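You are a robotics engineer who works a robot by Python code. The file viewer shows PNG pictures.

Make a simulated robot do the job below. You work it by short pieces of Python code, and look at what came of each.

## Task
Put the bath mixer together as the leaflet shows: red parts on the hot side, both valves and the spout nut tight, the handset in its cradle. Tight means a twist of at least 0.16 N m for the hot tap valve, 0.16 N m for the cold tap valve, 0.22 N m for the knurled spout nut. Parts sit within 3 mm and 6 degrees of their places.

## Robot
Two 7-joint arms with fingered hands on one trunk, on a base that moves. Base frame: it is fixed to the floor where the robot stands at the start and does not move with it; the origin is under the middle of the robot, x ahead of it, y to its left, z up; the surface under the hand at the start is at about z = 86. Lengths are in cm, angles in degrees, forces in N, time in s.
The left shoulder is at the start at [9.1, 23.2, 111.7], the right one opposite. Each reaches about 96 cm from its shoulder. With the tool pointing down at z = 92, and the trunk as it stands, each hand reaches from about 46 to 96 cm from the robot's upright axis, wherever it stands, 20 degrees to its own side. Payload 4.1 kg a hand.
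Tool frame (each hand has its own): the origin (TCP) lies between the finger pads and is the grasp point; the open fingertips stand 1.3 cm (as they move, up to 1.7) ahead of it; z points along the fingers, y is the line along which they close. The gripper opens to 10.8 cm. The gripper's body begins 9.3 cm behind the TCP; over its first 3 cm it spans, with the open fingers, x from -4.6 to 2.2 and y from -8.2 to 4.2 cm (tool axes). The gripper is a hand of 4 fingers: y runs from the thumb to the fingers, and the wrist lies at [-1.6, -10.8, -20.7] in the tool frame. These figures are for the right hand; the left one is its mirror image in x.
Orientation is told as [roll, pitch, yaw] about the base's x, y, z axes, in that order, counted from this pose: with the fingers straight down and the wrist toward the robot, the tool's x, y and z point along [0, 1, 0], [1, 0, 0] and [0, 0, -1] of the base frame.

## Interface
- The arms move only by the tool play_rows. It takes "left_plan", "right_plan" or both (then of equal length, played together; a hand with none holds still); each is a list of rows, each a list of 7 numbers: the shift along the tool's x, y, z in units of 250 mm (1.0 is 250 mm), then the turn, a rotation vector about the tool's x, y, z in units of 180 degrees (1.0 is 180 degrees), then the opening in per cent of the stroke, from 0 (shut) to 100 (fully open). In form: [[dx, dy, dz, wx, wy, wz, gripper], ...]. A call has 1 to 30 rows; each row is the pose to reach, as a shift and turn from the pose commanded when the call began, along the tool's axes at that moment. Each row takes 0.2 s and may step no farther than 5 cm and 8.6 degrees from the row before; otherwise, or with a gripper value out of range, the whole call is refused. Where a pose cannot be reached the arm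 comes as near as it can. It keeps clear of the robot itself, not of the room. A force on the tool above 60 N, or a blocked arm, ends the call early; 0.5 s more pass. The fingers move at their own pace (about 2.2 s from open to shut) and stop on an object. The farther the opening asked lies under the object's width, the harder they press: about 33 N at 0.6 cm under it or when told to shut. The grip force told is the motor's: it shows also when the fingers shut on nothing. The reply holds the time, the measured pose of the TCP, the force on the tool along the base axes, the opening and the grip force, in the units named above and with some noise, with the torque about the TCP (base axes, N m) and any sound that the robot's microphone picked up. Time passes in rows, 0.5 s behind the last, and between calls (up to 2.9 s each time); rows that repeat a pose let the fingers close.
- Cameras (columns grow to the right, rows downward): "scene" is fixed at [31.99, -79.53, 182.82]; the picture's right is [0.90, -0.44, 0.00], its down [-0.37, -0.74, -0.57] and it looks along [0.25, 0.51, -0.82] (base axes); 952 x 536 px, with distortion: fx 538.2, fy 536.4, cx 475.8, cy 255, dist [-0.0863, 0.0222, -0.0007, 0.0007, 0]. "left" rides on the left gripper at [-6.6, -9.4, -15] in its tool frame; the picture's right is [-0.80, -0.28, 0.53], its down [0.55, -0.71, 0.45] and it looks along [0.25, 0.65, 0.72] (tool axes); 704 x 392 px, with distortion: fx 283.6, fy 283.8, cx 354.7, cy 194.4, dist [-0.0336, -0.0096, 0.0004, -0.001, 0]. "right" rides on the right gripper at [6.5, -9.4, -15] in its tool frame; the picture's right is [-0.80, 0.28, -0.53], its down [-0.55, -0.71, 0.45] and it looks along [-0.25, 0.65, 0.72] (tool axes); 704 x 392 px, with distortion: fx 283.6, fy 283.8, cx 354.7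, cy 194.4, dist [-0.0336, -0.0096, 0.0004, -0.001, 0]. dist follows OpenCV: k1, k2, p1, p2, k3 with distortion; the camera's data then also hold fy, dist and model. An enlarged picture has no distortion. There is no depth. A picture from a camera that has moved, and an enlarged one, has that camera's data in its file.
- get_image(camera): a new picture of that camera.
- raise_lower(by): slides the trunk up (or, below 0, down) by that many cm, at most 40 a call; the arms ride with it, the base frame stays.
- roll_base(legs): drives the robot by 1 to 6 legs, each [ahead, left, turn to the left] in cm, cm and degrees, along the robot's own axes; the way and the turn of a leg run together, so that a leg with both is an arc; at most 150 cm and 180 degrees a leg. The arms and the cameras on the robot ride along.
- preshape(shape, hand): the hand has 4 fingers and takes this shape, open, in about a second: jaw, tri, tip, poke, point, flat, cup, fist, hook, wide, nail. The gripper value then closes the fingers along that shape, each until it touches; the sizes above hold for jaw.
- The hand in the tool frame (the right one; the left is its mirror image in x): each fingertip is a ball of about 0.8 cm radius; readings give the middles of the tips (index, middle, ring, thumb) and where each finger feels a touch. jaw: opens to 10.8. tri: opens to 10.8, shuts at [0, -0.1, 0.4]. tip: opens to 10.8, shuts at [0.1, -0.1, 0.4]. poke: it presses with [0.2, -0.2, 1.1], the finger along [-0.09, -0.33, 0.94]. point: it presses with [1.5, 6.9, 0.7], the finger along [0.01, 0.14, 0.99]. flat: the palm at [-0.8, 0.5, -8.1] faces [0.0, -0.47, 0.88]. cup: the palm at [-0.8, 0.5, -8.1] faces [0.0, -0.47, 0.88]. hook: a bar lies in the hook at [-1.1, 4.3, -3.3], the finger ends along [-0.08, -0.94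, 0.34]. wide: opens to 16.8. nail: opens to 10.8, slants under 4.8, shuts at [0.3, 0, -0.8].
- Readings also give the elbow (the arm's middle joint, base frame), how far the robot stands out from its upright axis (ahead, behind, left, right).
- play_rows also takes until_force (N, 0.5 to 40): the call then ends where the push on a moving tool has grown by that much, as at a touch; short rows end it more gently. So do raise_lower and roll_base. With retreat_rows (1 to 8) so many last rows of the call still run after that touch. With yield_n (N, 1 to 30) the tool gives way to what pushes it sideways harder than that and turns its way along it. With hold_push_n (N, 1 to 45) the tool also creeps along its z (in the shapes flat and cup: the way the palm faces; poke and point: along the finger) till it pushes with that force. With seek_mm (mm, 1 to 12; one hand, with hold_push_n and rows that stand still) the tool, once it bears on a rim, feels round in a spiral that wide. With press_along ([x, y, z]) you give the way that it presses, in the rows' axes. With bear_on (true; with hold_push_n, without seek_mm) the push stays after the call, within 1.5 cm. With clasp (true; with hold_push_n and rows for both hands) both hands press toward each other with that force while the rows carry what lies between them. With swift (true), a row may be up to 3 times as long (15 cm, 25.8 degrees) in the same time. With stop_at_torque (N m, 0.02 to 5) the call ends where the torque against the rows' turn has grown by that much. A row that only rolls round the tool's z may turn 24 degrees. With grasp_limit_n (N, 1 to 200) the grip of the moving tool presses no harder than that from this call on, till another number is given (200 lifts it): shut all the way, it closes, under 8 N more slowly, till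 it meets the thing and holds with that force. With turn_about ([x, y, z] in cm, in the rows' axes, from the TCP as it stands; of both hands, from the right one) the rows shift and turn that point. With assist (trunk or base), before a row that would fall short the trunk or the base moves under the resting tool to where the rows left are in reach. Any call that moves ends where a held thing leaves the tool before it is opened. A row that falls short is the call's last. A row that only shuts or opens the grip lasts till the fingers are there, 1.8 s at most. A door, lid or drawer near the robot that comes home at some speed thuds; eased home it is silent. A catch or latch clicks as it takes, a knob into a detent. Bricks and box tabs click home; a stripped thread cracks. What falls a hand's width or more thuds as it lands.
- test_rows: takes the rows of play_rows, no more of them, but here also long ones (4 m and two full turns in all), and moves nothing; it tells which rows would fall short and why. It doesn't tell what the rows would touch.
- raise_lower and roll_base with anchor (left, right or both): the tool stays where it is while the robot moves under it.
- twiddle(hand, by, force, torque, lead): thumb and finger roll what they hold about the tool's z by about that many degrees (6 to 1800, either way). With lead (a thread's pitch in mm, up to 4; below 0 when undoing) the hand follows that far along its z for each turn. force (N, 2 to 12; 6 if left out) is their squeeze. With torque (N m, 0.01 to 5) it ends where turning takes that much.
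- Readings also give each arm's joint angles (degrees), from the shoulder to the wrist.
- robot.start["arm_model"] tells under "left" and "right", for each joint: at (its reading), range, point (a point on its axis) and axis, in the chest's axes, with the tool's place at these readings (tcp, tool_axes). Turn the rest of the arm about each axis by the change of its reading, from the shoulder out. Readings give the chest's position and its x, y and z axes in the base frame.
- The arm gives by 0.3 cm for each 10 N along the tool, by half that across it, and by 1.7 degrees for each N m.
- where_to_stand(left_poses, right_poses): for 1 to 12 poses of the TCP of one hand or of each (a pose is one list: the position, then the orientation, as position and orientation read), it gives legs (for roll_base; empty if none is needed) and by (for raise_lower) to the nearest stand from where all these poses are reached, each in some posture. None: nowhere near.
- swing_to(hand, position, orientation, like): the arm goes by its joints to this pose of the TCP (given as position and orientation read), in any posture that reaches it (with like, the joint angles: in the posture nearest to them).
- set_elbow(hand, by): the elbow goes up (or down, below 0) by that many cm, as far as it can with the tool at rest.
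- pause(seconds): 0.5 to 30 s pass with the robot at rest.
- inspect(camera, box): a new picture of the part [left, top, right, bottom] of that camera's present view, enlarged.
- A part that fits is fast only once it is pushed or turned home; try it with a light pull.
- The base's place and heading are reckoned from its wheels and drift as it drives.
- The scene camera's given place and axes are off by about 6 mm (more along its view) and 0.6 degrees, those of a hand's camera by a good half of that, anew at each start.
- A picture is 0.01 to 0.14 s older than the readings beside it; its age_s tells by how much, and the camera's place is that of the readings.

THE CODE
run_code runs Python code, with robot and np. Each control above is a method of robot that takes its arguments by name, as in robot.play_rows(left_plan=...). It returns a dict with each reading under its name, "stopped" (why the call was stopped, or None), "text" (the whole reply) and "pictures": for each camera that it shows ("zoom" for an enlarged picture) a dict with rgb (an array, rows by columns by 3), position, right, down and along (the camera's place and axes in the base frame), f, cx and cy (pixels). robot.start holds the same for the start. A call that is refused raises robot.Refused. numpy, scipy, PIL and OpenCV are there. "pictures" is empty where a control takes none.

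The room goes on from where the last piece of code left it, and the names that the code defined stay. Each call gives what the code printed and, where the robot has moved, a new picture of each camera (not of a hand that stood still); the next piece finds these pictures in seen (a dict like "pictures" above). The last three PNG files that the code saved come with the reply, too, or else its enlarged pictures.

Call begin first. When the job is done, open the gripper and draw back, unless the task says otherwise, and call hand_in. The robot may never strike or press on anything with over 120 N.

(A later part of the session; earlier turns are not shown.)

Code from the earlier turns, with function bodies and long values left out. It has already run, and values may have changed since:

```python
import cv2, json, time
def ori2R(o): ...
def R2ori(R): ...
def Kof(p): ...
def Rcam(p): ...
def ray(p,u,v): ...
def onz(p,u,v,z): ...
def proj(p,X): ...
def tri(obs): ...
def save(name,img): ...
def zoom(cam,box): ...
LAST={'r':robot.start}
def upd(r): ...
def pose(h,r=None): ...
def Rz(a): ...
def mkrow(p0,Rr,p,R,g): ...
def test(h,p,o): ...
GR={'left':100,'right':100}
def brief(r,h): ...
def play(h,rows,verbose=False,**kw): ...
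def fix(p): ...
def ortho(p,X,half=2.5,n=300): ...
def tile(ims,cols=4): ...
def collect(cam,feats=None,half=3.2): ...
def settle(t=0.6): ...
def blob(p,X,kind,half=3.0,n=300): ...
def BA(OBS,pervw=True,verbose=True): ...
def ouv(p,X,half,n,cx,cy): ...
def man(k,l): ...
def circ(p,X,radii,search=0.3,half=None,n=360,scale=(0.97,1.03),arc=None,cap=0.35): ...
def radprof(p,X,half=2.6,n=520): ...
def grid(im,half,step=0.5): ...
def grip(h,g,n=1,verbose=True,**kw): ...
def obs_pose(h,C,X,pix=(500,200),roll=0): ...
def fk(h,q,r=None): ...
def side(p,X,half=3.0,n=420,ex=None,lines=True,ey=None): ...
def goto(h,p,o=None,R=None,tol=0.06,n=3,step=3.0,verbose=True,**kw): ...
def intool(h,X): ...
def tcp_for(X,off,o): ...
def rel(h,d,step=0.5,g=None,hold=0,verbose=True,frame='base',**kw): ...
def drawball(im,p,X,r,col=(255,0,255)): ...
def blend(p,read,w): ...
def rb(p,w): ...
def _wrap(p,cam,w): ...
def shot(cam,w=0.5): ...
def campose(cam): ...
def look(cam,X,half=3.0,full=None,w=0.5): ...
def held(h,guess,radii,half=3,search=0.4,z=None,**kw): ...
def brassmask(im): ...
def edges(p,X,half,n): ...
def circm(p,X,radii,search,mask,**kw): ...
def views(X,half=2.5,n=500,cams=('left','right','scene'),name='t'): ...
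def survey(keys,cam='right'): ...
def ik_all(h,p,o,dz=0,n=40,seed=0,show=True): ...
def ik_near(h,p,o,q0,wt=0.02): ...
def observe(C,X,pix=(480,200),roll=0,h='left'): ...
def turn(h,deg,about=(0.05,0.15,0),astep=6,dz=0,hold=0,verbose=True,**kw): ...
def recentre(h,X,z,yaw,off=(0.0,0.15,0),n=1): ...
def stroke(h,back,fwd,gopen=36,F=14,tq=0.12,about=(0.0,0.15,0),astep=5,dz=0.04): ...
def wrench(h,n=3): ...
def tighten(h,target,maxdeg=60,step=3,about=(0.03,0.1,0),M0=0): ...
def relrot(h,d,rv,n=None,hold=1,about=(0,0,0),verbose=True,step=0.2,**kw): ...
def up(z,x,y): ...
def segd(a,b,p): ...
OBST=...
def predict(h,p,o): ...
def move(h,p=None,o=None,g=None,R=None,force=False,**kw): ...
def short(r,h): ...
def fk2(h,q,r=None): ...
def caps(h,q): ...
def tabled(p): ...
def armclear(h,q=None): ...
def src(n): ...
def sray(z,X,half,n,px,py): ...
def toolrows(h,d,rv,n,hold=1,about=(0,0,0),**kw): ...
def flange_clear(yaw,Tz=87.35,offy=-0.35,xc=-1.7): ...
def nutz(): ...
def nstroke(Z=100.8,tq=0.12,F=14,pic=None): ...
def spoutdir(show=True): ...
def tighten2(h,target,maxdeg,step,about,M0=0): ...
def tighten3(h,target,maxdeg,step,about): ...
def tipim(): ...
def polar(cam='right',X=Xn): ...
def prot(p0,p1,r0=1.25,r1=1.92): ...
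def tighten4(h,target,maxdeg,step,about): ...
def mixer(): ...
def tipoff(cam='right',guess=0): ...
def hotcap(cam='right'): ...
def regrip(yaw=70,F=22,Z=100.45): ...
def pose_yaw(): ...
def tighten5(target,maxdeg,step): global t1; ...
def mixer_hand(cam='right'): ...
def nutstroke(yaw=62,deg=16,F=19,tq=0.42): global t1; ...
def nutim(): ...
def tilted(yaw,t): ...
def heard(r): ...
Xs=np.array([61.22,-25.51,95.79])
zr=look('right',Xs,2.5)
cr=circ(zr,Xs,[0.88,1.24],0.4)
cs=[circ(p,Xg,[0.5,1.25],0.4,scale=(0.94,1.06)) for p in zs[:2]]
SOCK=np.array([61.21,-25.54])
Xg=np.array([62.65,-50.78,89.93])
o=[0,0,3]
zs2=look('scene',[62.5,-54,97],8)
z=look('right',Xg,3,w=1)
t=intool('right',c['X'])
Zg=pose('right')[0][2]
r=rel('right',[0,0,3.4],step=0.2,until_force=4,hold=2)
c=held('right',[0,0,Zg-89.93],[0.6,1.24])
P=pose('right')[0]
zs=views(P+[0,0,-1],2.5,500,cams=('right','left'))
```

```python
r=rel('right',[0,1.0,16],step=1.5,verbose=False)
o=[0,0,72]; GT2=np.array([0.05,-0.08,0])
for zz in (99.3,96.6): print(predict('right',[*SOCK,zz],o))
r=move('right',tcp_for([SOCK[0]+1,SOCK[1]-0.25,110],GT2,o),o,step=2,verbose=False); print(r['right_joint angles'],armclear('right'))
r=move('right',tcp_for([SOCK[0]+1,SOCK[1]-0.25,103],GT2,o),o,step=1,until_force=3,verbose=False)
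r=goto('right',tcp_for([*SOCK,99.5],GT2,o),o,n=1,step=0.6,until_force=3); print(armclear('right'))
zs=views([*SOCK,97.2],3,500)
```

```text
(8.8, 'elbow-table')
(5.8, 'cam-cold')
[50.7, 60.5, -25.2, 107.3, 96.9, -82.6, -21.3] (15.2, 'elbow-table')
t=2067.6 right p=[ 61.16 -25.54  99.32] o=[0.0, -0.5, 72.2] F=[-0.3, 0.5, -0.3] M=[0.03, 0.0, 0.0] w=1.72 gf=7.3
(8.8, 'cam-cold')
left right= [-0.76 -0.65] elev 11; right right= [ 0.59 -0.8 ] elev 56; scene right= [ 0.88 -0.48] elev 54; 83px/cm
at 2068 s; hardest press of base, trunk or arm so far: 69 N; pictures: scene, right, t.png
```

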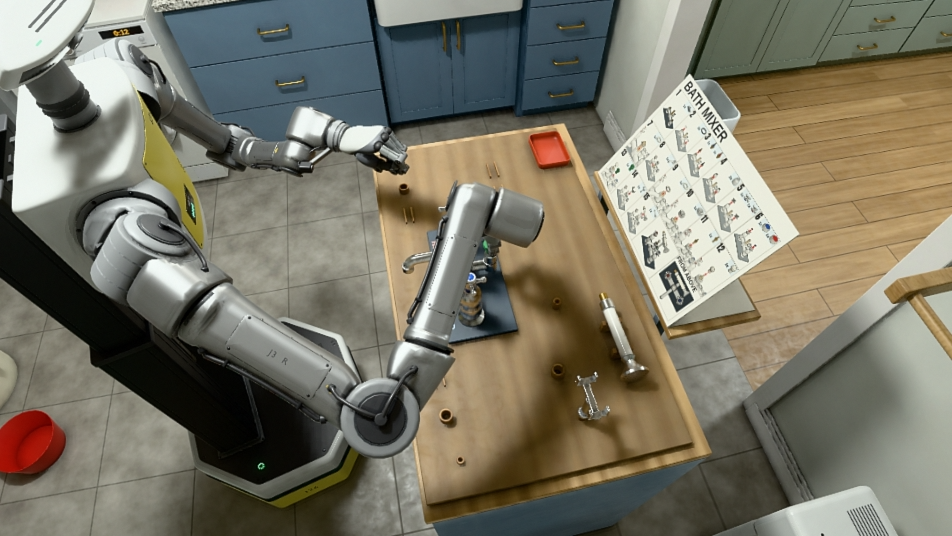

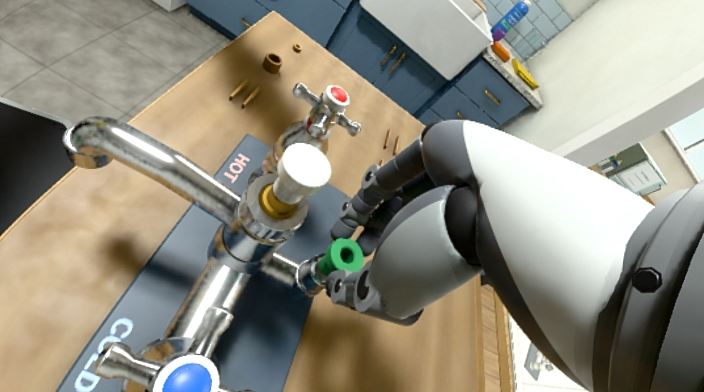

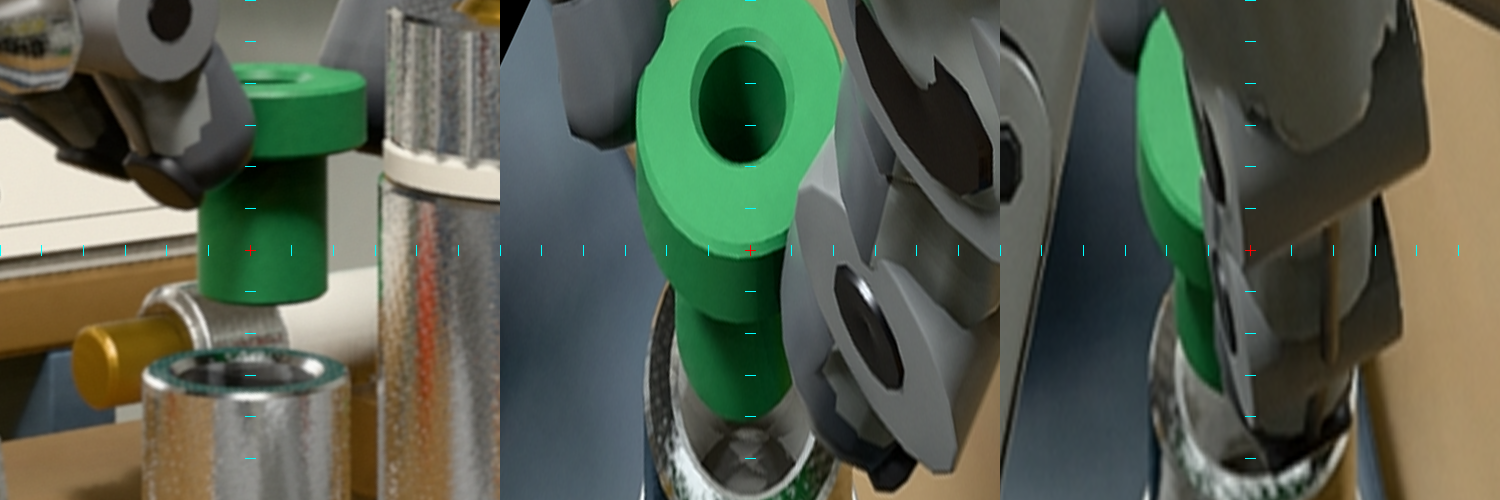

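```python
r=rel('right',[0.19,0.09,-0.5],step=0.15,hold=2)
print(pose('right'))
views([61.21,-25.54,96.3],2.0)
```

```text
t=2068.9 right p=[ 61.48 -25.51  98.98] o=[0.0, -0.5, 72.2] F=[0.36, 0.17, 0.03] M=[0.04, 0.02, -0.03] w=1.72 gf=7.0 | right_touch: [[0.8, 0.88, 0.49], [-0.53, 0.9, 0.46], -, [0.13, -1.33, 0.25]]
(array([ 61.48, -25.51,  98.98]), array([[-0.95,  0.31,  0.  ],
       [ 0.31,  0.95,  0.01],
       [ 0.  ,  0.01, -1.  ]]))
left right= [-0.76 -0.65] elev 13; right right= [ 0.61 -0.79] elev 58; scene right= [ 0.88 -0.48] elev 55; 125px/cm
at 2069 s; hardest press of base, trunk or arm so far: 69 N; pictures: scene, right, t.png
```

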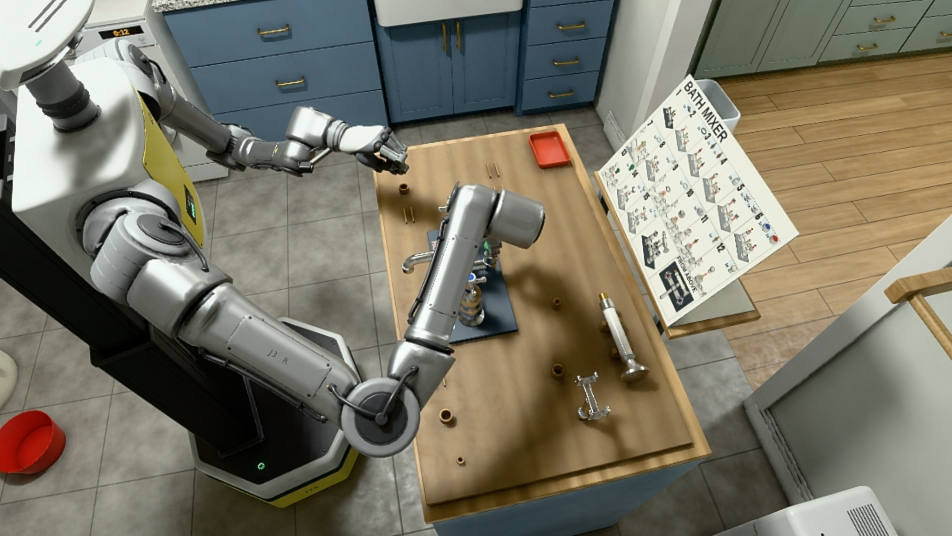

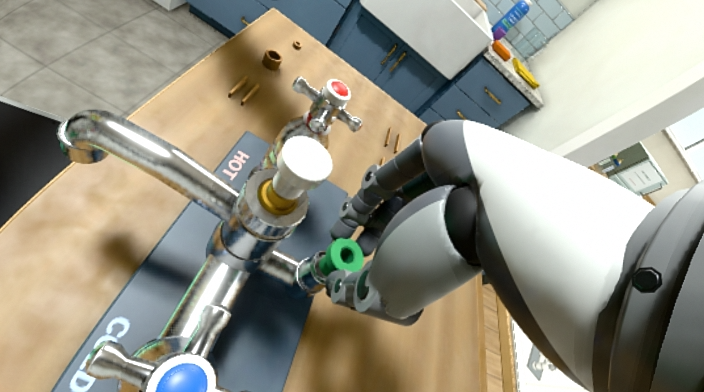

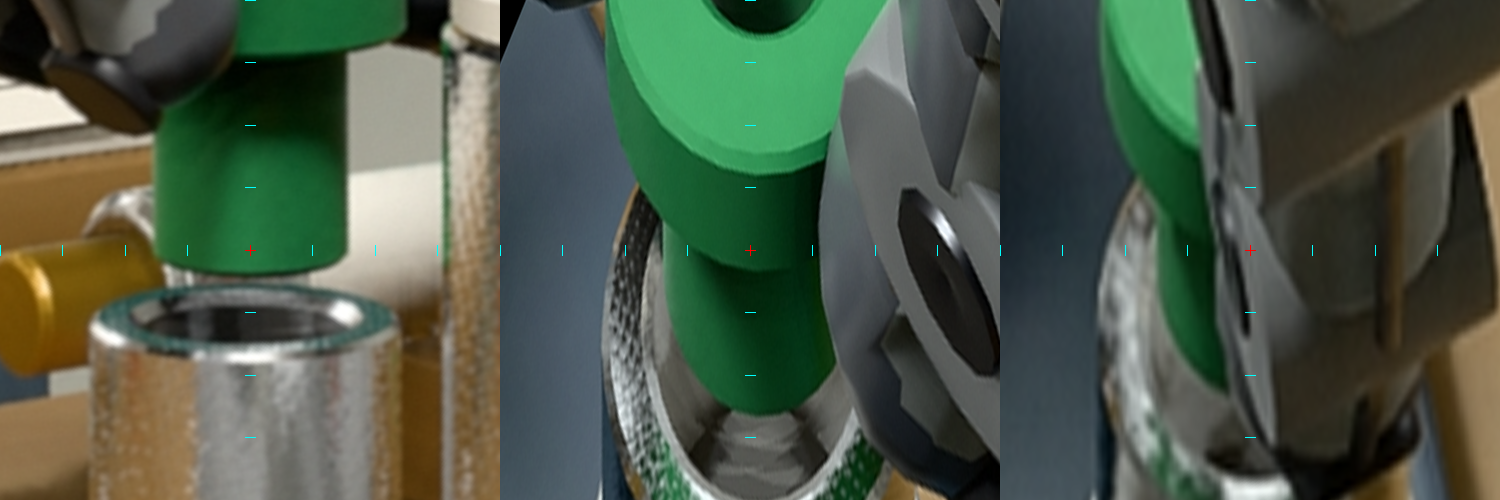

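```python
r=rel('right',[0.0,0.03,-1.2],step=0.06,until_force=3)
print(r['stopped'],heard(r))
views([61.21,-25.54,96.3],2.0)
```

```text
t=2073.6 right p=[ 61.27 -25.43  97.63] o=[0.0, -0.5, 72.3] F=[0.0, -1.0, 0.3] M=[-0.01, 0.0, 0.0] w=1.72 gf=7.0 | right_touch: [[0.79, 0.91, 0.37], [-0.57, 0.83, 0.36], -, [0.08, -1.36, 0.3]]
None []
left right= [-0.76 -0.65] elev 13; right right= [ 0.59 -0.8 ] elev 56; scene right= [ 0.88 -0.48] elev 55; 125px/cm
at 2074 s; hardest press of base, trunk or arm so far: 69 N; pictures: scene, right, t.png
```

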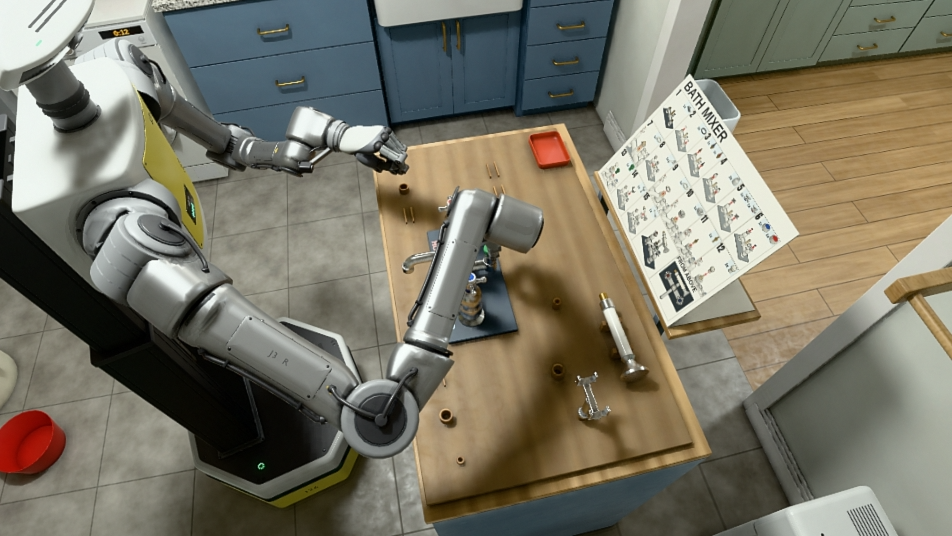

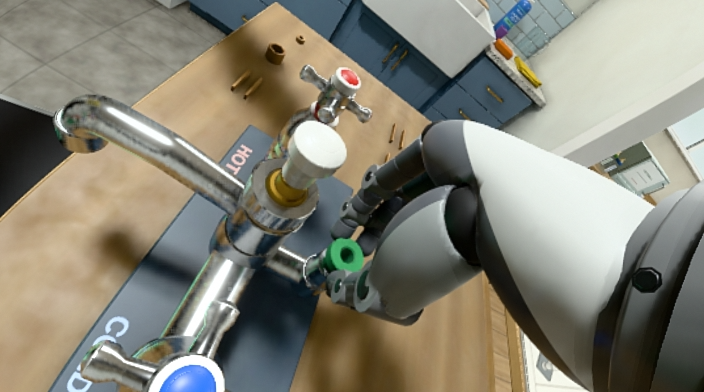

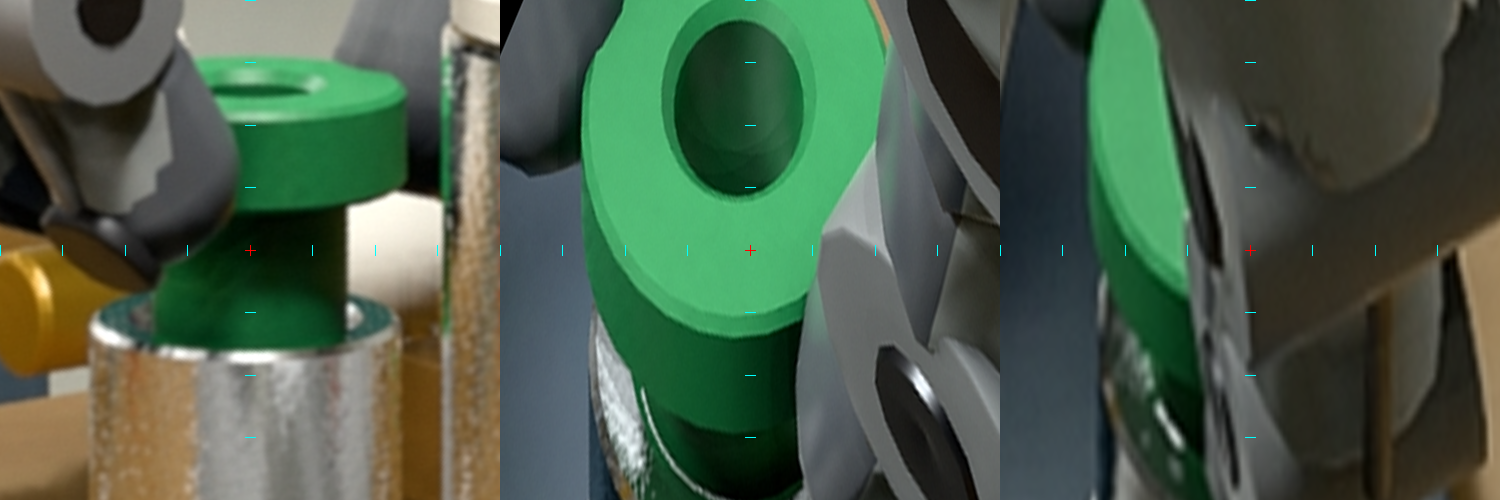

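```python
r=rel('right',[0.0,0.0,-0.35],step=0.05,until_force=3)
print(r['stopped'],heard(r))
r=grip('right',30,n=3)
print(heard(r))
views([61.21,-25.54,96.3],2.0)
```

```text
t=2075.5 right p=[ 61.27 -25.42  97.26] o=[0.0, -0.5, 72.2] F=[0.4, -0.2, -0.6] M=[0.0, -0.02, 0.01] w=1.56 gf=7.1 | right_touch: [[0.86, 0.87, 0.48], [-0.58, 0.92, 0.41], -, [0.07, -1.38, 0.29]]
None []
t=2077.6 right p=[ 61.28 -25.42  97.26] o=[0.0, -0.5, 72.2] F=[-0.08, -0.15, 0.08] M=[-0.02, 0.0, 0.01] w=3.28 gf=0.0 | right joints allow a turn about the tool's z of: [110.0, -160.0] | hardest press of base, trunk or arm so far: 69 N | stops so far: 1 [[1.01, 2.38, 0.4], [-1.0, 2.34, 0.55], [-2.59, -0.75, -6.0], [-0.24, -2.57, 0.23]]
[]
left right= [-0.76 -0.65] elev 13; right right= [ 0.6 -0.8] elev 55; scene right= [ 0.88 -0.48] elev 55; 125px/cm
at 2078 s; hardest press of base, trunk or arm so far: 69 N; pictures: scene, right, t.png
```

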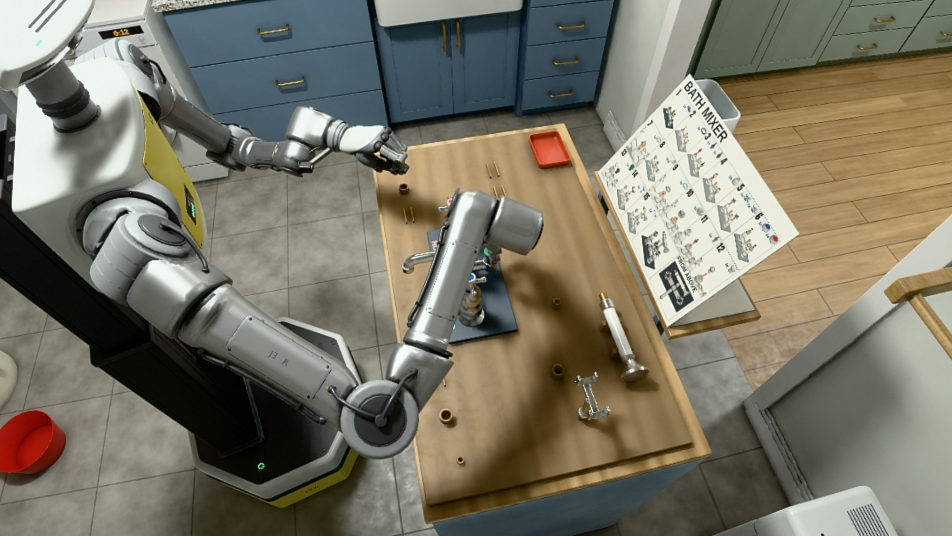

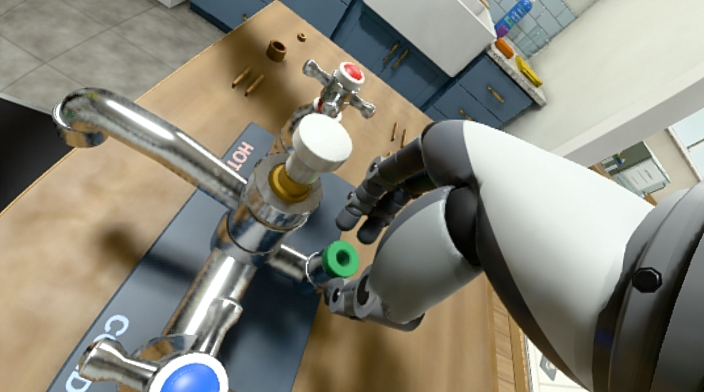

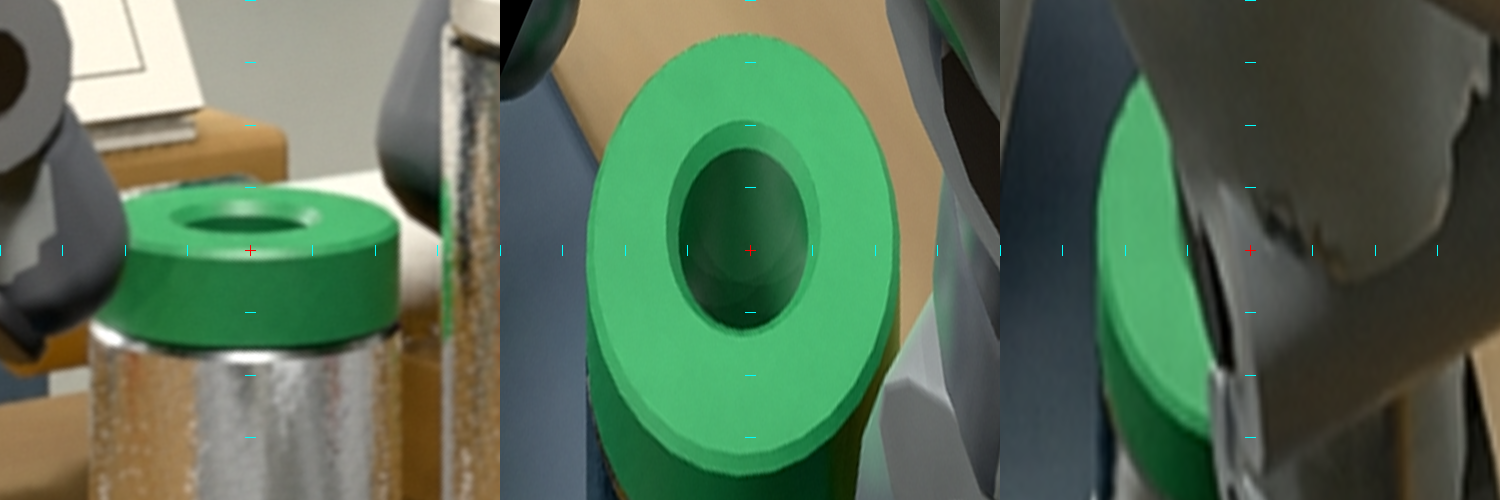

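```python
r=rel('right',[0.0,0.0,4.0],step=0.8)
r=robot.preshape(shape='tip',hand='right'); LAST['r']=r
r=grip('right',0,n=4,grasp_limit_n=15)
r=goto('right',[61.27,-25.45,98.3],[0,0,72.2],step=1.0)
views([61.21,-25.54,96.8],2.5)
```

```text
t=2079.0 right p=[ 61.21 -25.45 101.33] o=[0.0, -0.5, 72.2] F=[-0.2, -0.2, 0.2] M=[0.0, -0.01, 0.01] w=3.28 gf=0.2
t=2086.0 right p=[ 61.21 -25.46 101.29] o=[0.0, -0.5, 72.2] F=[0.0, -0.02, 0.02] M=[0.0, 0.02, -0.02] w=5.7 gf=0.0 | right joints allow a turn about the tool's z of: [170.0, -160.0] | hardest press of base, trunk or arm so far: 69 N | stops so far: 1 [[0.02, 3.26, 0.41], [-1.0, -0.33, -5.04], [-2.59, -0.75, -6.0], [-0.41, -3.83, 0.34]]
t=2091.8 right p=[ 61.29 -25.35  98.33] o=[-0.2, -0.1, 72.3] F=[0.0, -0.2, 0.3] M=[0.04, 0.02, 0.0] w=0.0 gf=15.0
left right= [-0.76 -0.65] elev 12; right right= [ 0.58 -0.81] elev 56; scene right= [ 0.88 -0.48] elev 55; 100px/cm
at 2092 s; hardest press of base, trunk or arm so far: 69 N; pictures: scene, right, t.png
```

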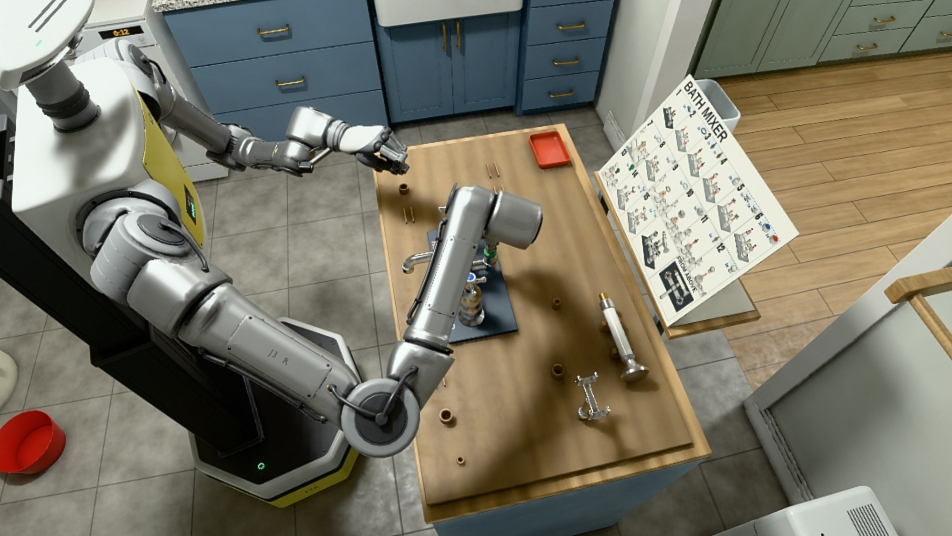

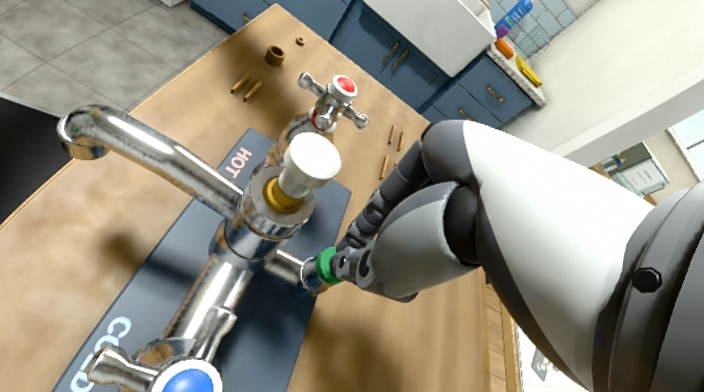

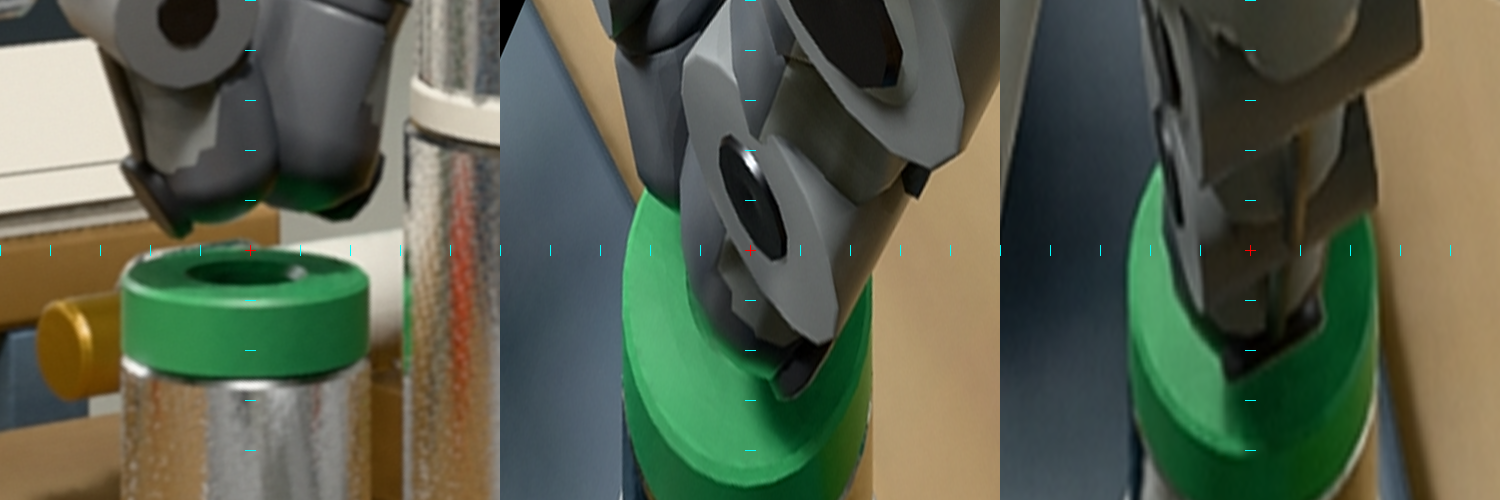

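```python
r=rel('right',[0.0,0.0,-1.3],step=0.05,until_force=9)
print(r['stopped'],heard(r))
views([61.21,-25.54,96.8],2.5)
r=rel('right',[0.0,0.0,3.0],step=0.6)
```

```text
t=2096.3 right p=[ 61.24 -25.28  97.85] o=[-0.2, -0.1, 72.3] F=[-0.9, 0.2, 1.2] M=[-0.03, 0.0, 0.0] w=0.0 gf=15.3 STOP:stopped in row 20 (right hand): the force on the tool changed by as much as was asked; the commanded pose now lies on the row's line, as far along as the tool got
stopped in row 20 (right hand): the force on the tool changed by as much as was asked; the commanded pose now lies on the row's line, as far along as the tool got []
left right= [-0.76 -0.65] elev 12; right right= [ 0.58 -0.81] elev 55; scene right= [ 0.88 -0.48] elev 55; 100px/cm
t=2097.8 right p=[ 61.27 -25.22 100.96] o=[-0.2, -0.1, 72.2] F=[-0.8, 0.0, -0.4] M=[0.01, -0.01, 0.03] w=0.0 gf=15.4
at 2098 s; hardest press of base, trunk or arm so far: 69 N; pictures: scene, right, t.png
```

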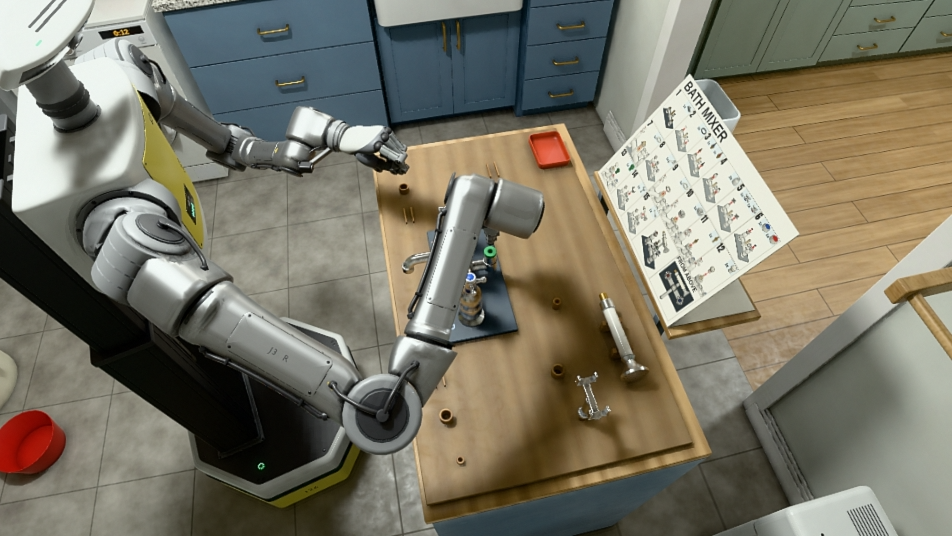

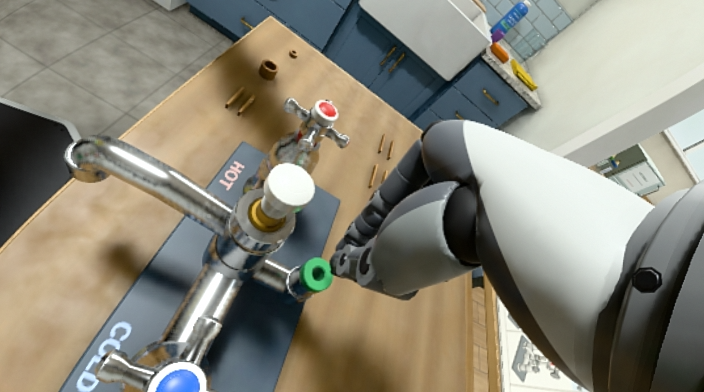

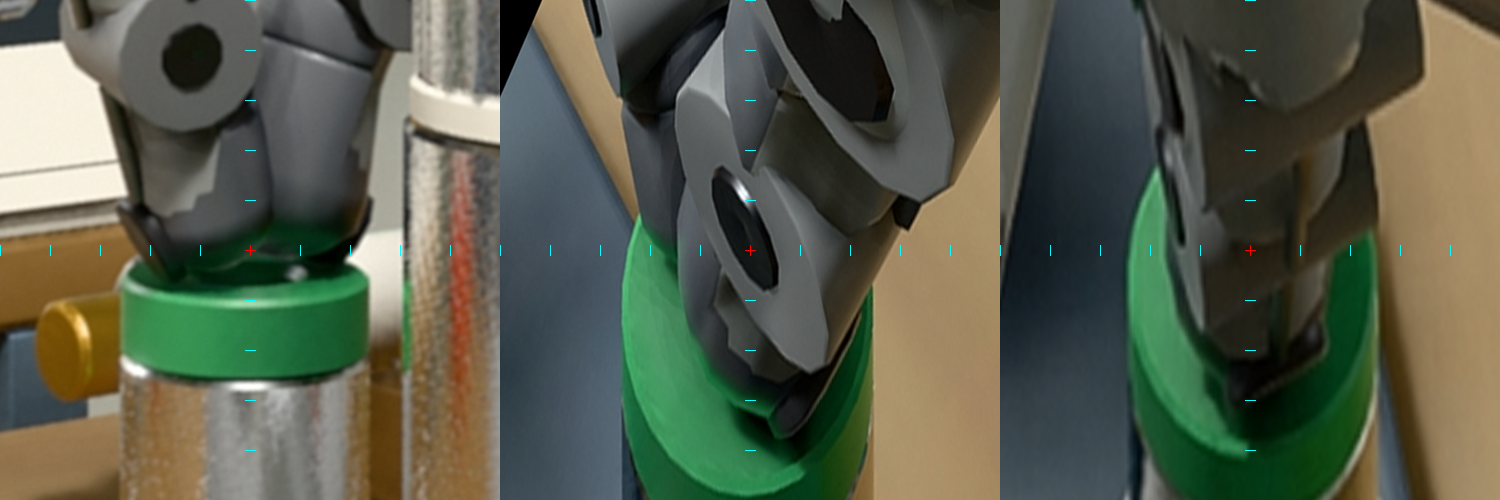

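View /workdir/runs/start0/leaf_c.png

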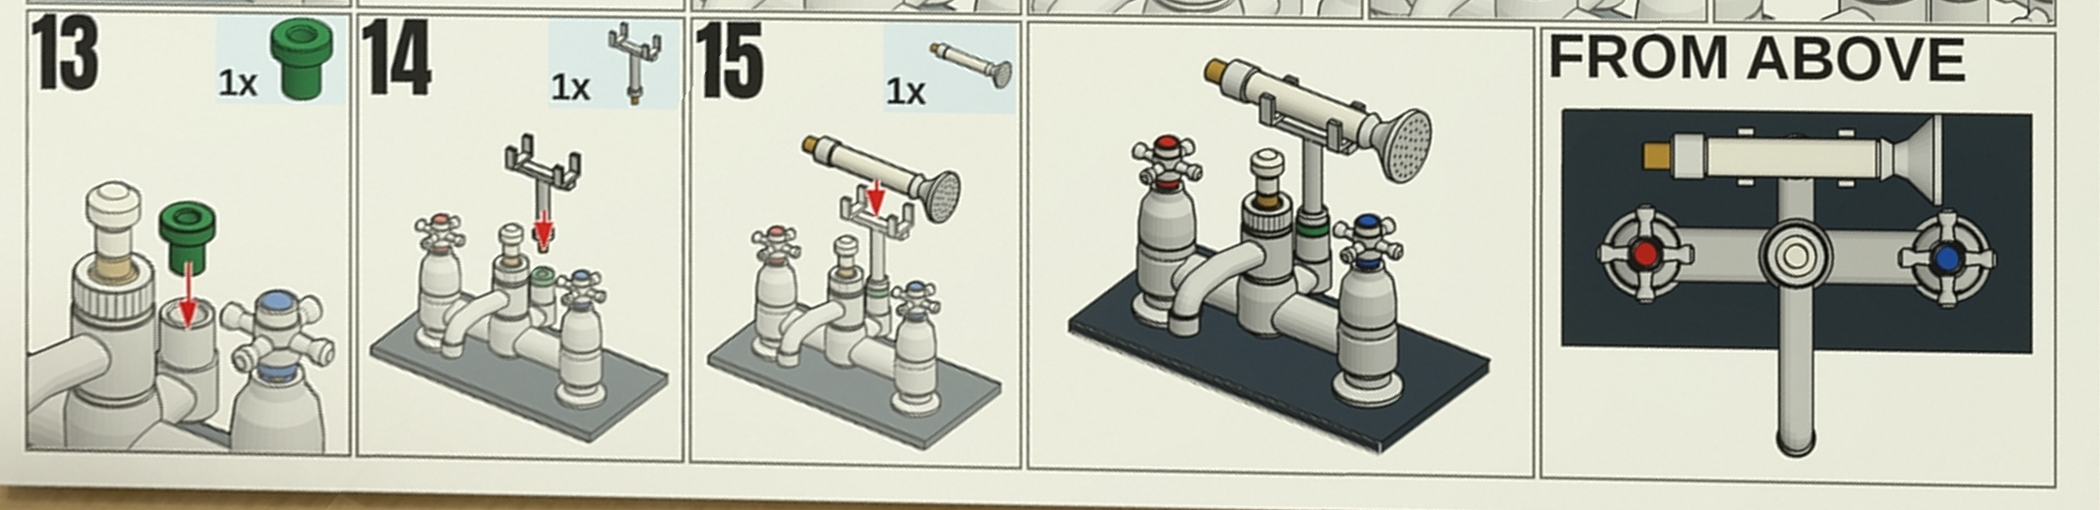

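View /workdir/runs/start0/leaf_b.png

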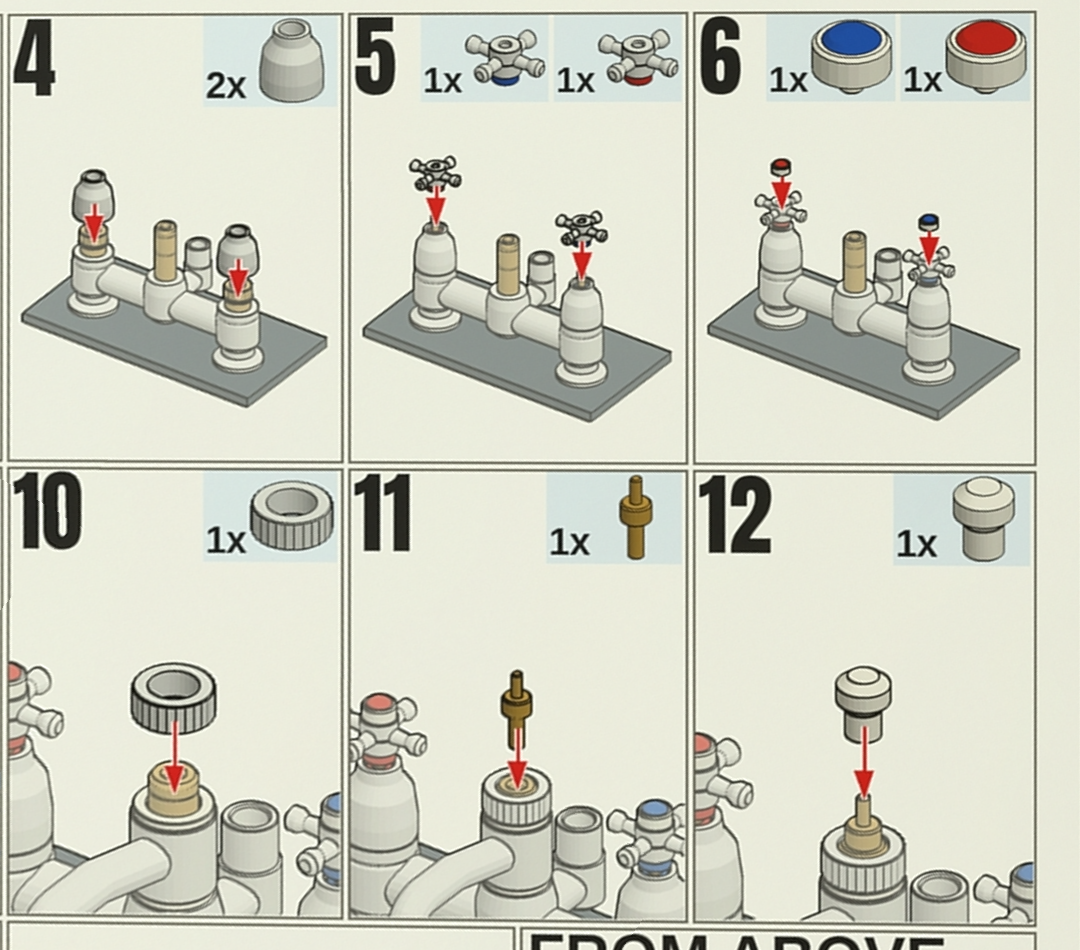

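```python
r=rel('right',[0.5,-0.1,9.0],step=1.5)
print(OBST)
print(LAST['r'].keys())
```

```text
t=2099.7 right p=[ 61.85 -25.59 109.95] o=[-0.2, -0.1, 72.2] F=[-0.6, 0.3, -0.4] M=[-0.02, -0.05, 0.01] w=0.0 gf=15.7
{'cold': ([53.4, -32.85, 100.3], 3.0), 'post': ([55.6, -24.1, 102.5], 2.6), 'hot': ([57.8, -15.4, 100.3], 3.0), 'cradle': ([62.25, -59.9, 96.5], 4.0), 'spout': ([50.5, -22.9, 98], 2.0), 'spout2': ([46, -21.7, 97], 2.0)}
dict_keys(['stopped', 'text', 'time_s', 'left_position', 'left_orientation', 'left_force', 'left_moment', 'left_grip_width', 'left_grip_force', 'left_shape', 'left_fingertips', 'left_joint angles', 'left_elbow', 'right_position', 'right_orientation', 'right_force', 'right_moment', 'right_grip_width', 'right_grip_force', 'right_shape', 'right_fingertips', 'right_joint angles', 'right_elbow', "right joints allow a turn about the tool's z of", 'trunk travel left (down, up)', 'robot x, y, heading', 'stands out', 'chest position', 'chest axes', 'hardest press of base, trunk or arm so far', 'stops so far', 'pictures'])
at 2100 s; hardest press of base, trunk or arm so far: 69 N; pictures: scene, right
```

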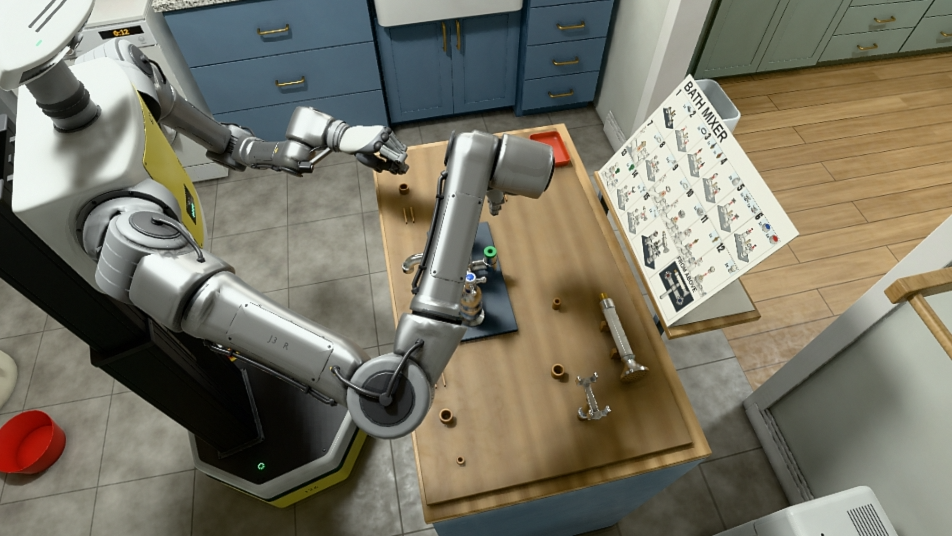

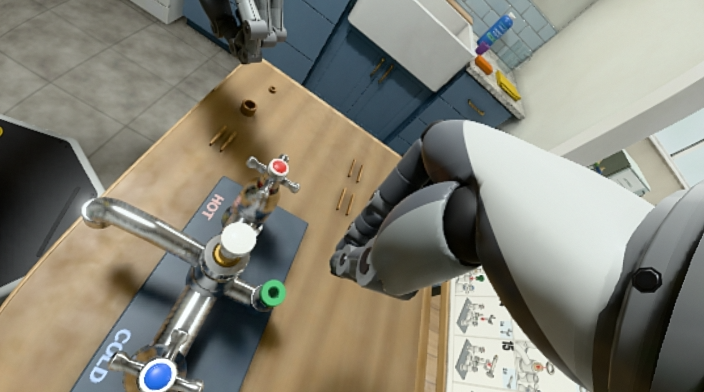

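```python
print(test('right',[62.2,-59.9,108],[0,0,-14])[:200])
print(test('right',[62.2,-59.9,96.5],[0,0,-14])[:200])
r=move('right',[62.2,-45,112],[0,0,30],step=3)
r=move('right',[62.2,-59.9,108],[0,0,-14],step=3)
r=robot.preshape(shape='tri',hand='right'); LAST['r']=r
r=grip('right',35,n=3)
print(armclear('right'),LAST['r']['right_joint angles'])
views([62.2,-59.9,94],7,n=700,cams=('right','scene'))
```

```text
every row is in reach
every row is in reach
t=2101.8 right p=[ 62.3  -44.72 111.82] o=[0.2, 0.2, 30.0] F=[0.0, -0.7, -0.5] M=[0.01, 0.03, -0.01] w=0.0 gf=14.8 | right joints allow a turn about the tool's z of: [170.0, -160.0] | hardest press of base, trunk or arm so far: 69 N | stops so far: 1
t=2104.0 right p=[ 62.08 -60.13 108.36] o=[-0.3, 0.1, -13.8] F=[-0.7, -0.2, 0.7] M=[-0.02, -0.01, 0.02] w=0.0 gf=15.2 | right joints allow a turn about the tool's z of: [160.0, -100.0] | hardest press of base, trunk or arm so far: 69 N | stops so far: 1
t=2107.1 right p=[ 62.03 -60.1  108.35] o=[-0.1, -0.2, -13.7] F=[-0.08, 0.03, 0.15] M=[0.06, 0.02, 0.01] w=3.69 gf=0.0 | right joints allow a turn about the tool's z of: [160.0, -100.0] | hardest press of base, trunk or arm so far: 69 N | stops so far: 1 [[0.89, 2.58, 0.43], [-0.94, 2.69, 0.44], [-2.7, -0.71, -6.06], [-0.18, -2.66, 0.26]]
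(21.0, 'elbow-table') [23.7, 82.9, -14.5, 101.0, 64.9, -68.1, 36.2]
right right= [-0.75 -0.67] elev 69; scene right= [ 0.55 -0.84] elev 68; 50px/cm
at 2107 s; hardest press of base, trunk or arm so far: 69 N; pictures: scene, right, t.png
```

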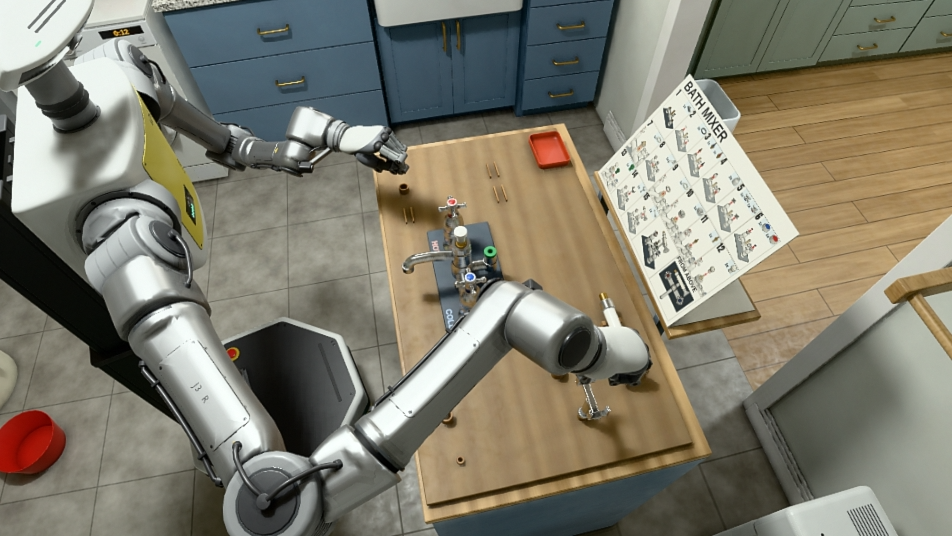

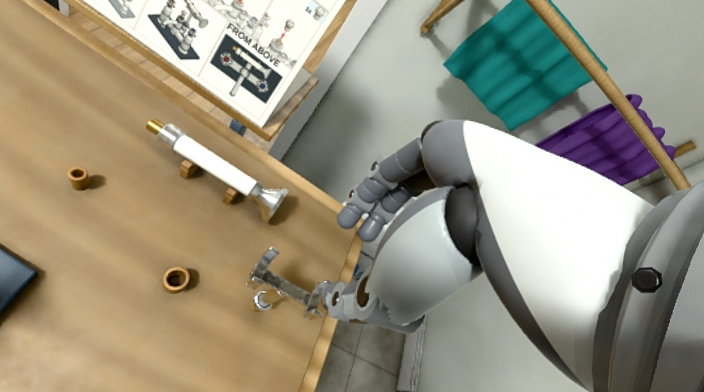

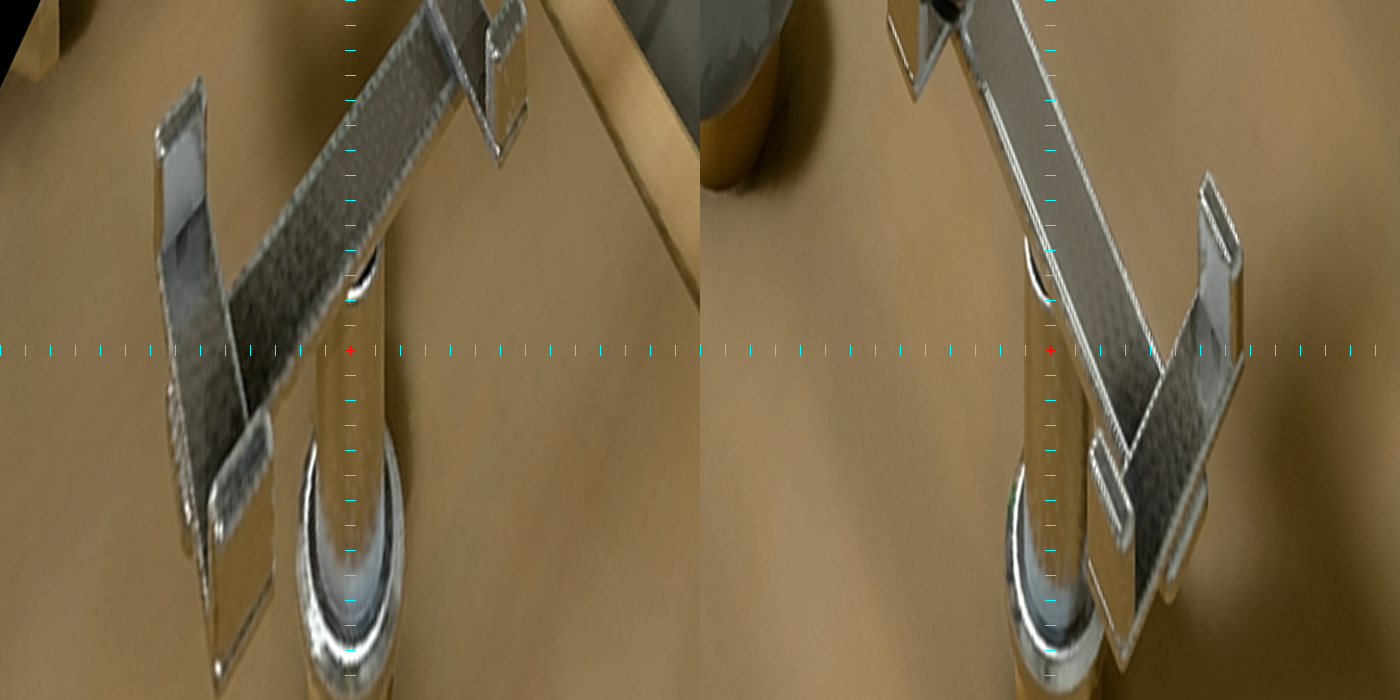

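```python
z1=robot.inspect(camera='right',box=[170,0,350,130])['pictures']['zoom']
save('lf',z1['rgb'])
z2=robot.inspect(camera='right',box=[210,230,350,330])['pictures']['zoom']
zl=look('left',[62.2,-59.9,94],7)
print(z1['rgb'].shape, zl is None)
save('cr',z2['rgb'])
if zl is not None: save('crl',side(zl,[62.2,-59.9,94],7,700))
```

```text
(390, 704, 3) False
at 2107 s; hardest press of base, trunk or arm so far: 69 N; pictures: lf.png, cr.png, crl.png
```

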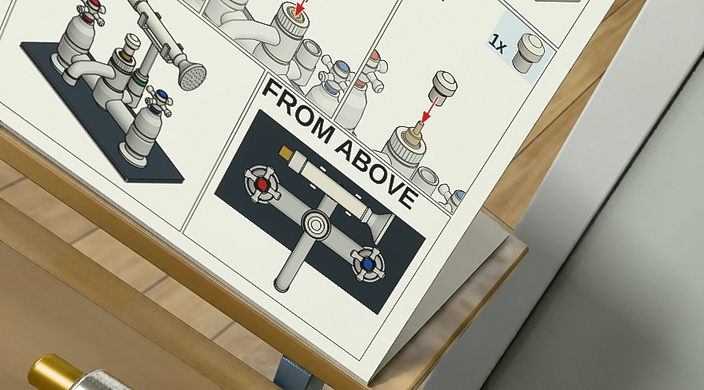

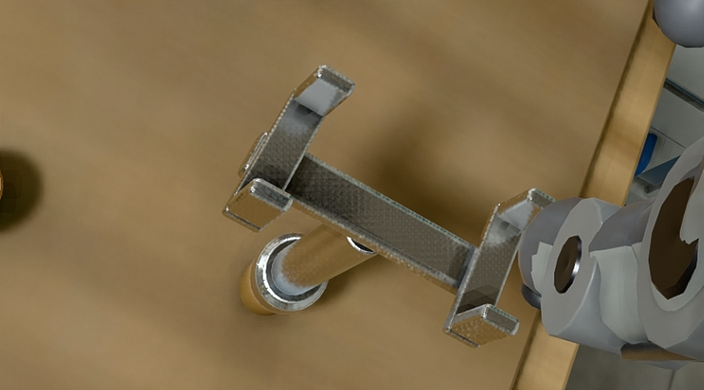

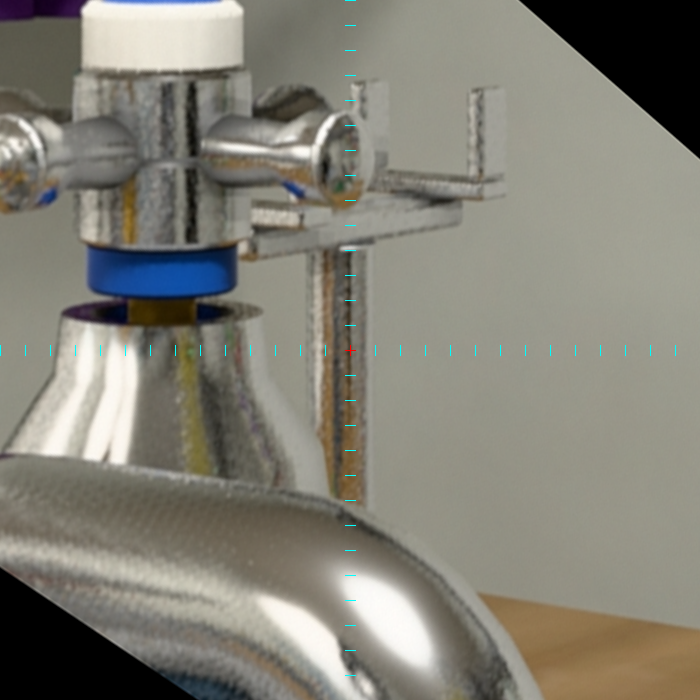

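```python
OBST.pop('cradle',None)
r=goto('right',[62.25,-59.9,101.5],[0,0,-14],step=1.5)
X=[62.25,-59.9,96.5]
zr=look('right',X,5); zs=look('scene',X,5)
ims=[grid(ortho(zr,X,5,700),5)]
if zs is not None: ims.append(grid(ortho(zs,X,5,700),5))
save('t',tile(ims,2))
```

```text
t=2112.2 right p=[ 62.33 -60.01 101.61] o=[0.0, 0.1, -13.8] F=[0.0, -0.6, -0.3] M=[-0.03, 0.04, 0.01] w=3.72 gf=0.0
at 2112 s; hardest press of base, trunk or arm so far: 69 N; pictures: scene, right, t.png
```

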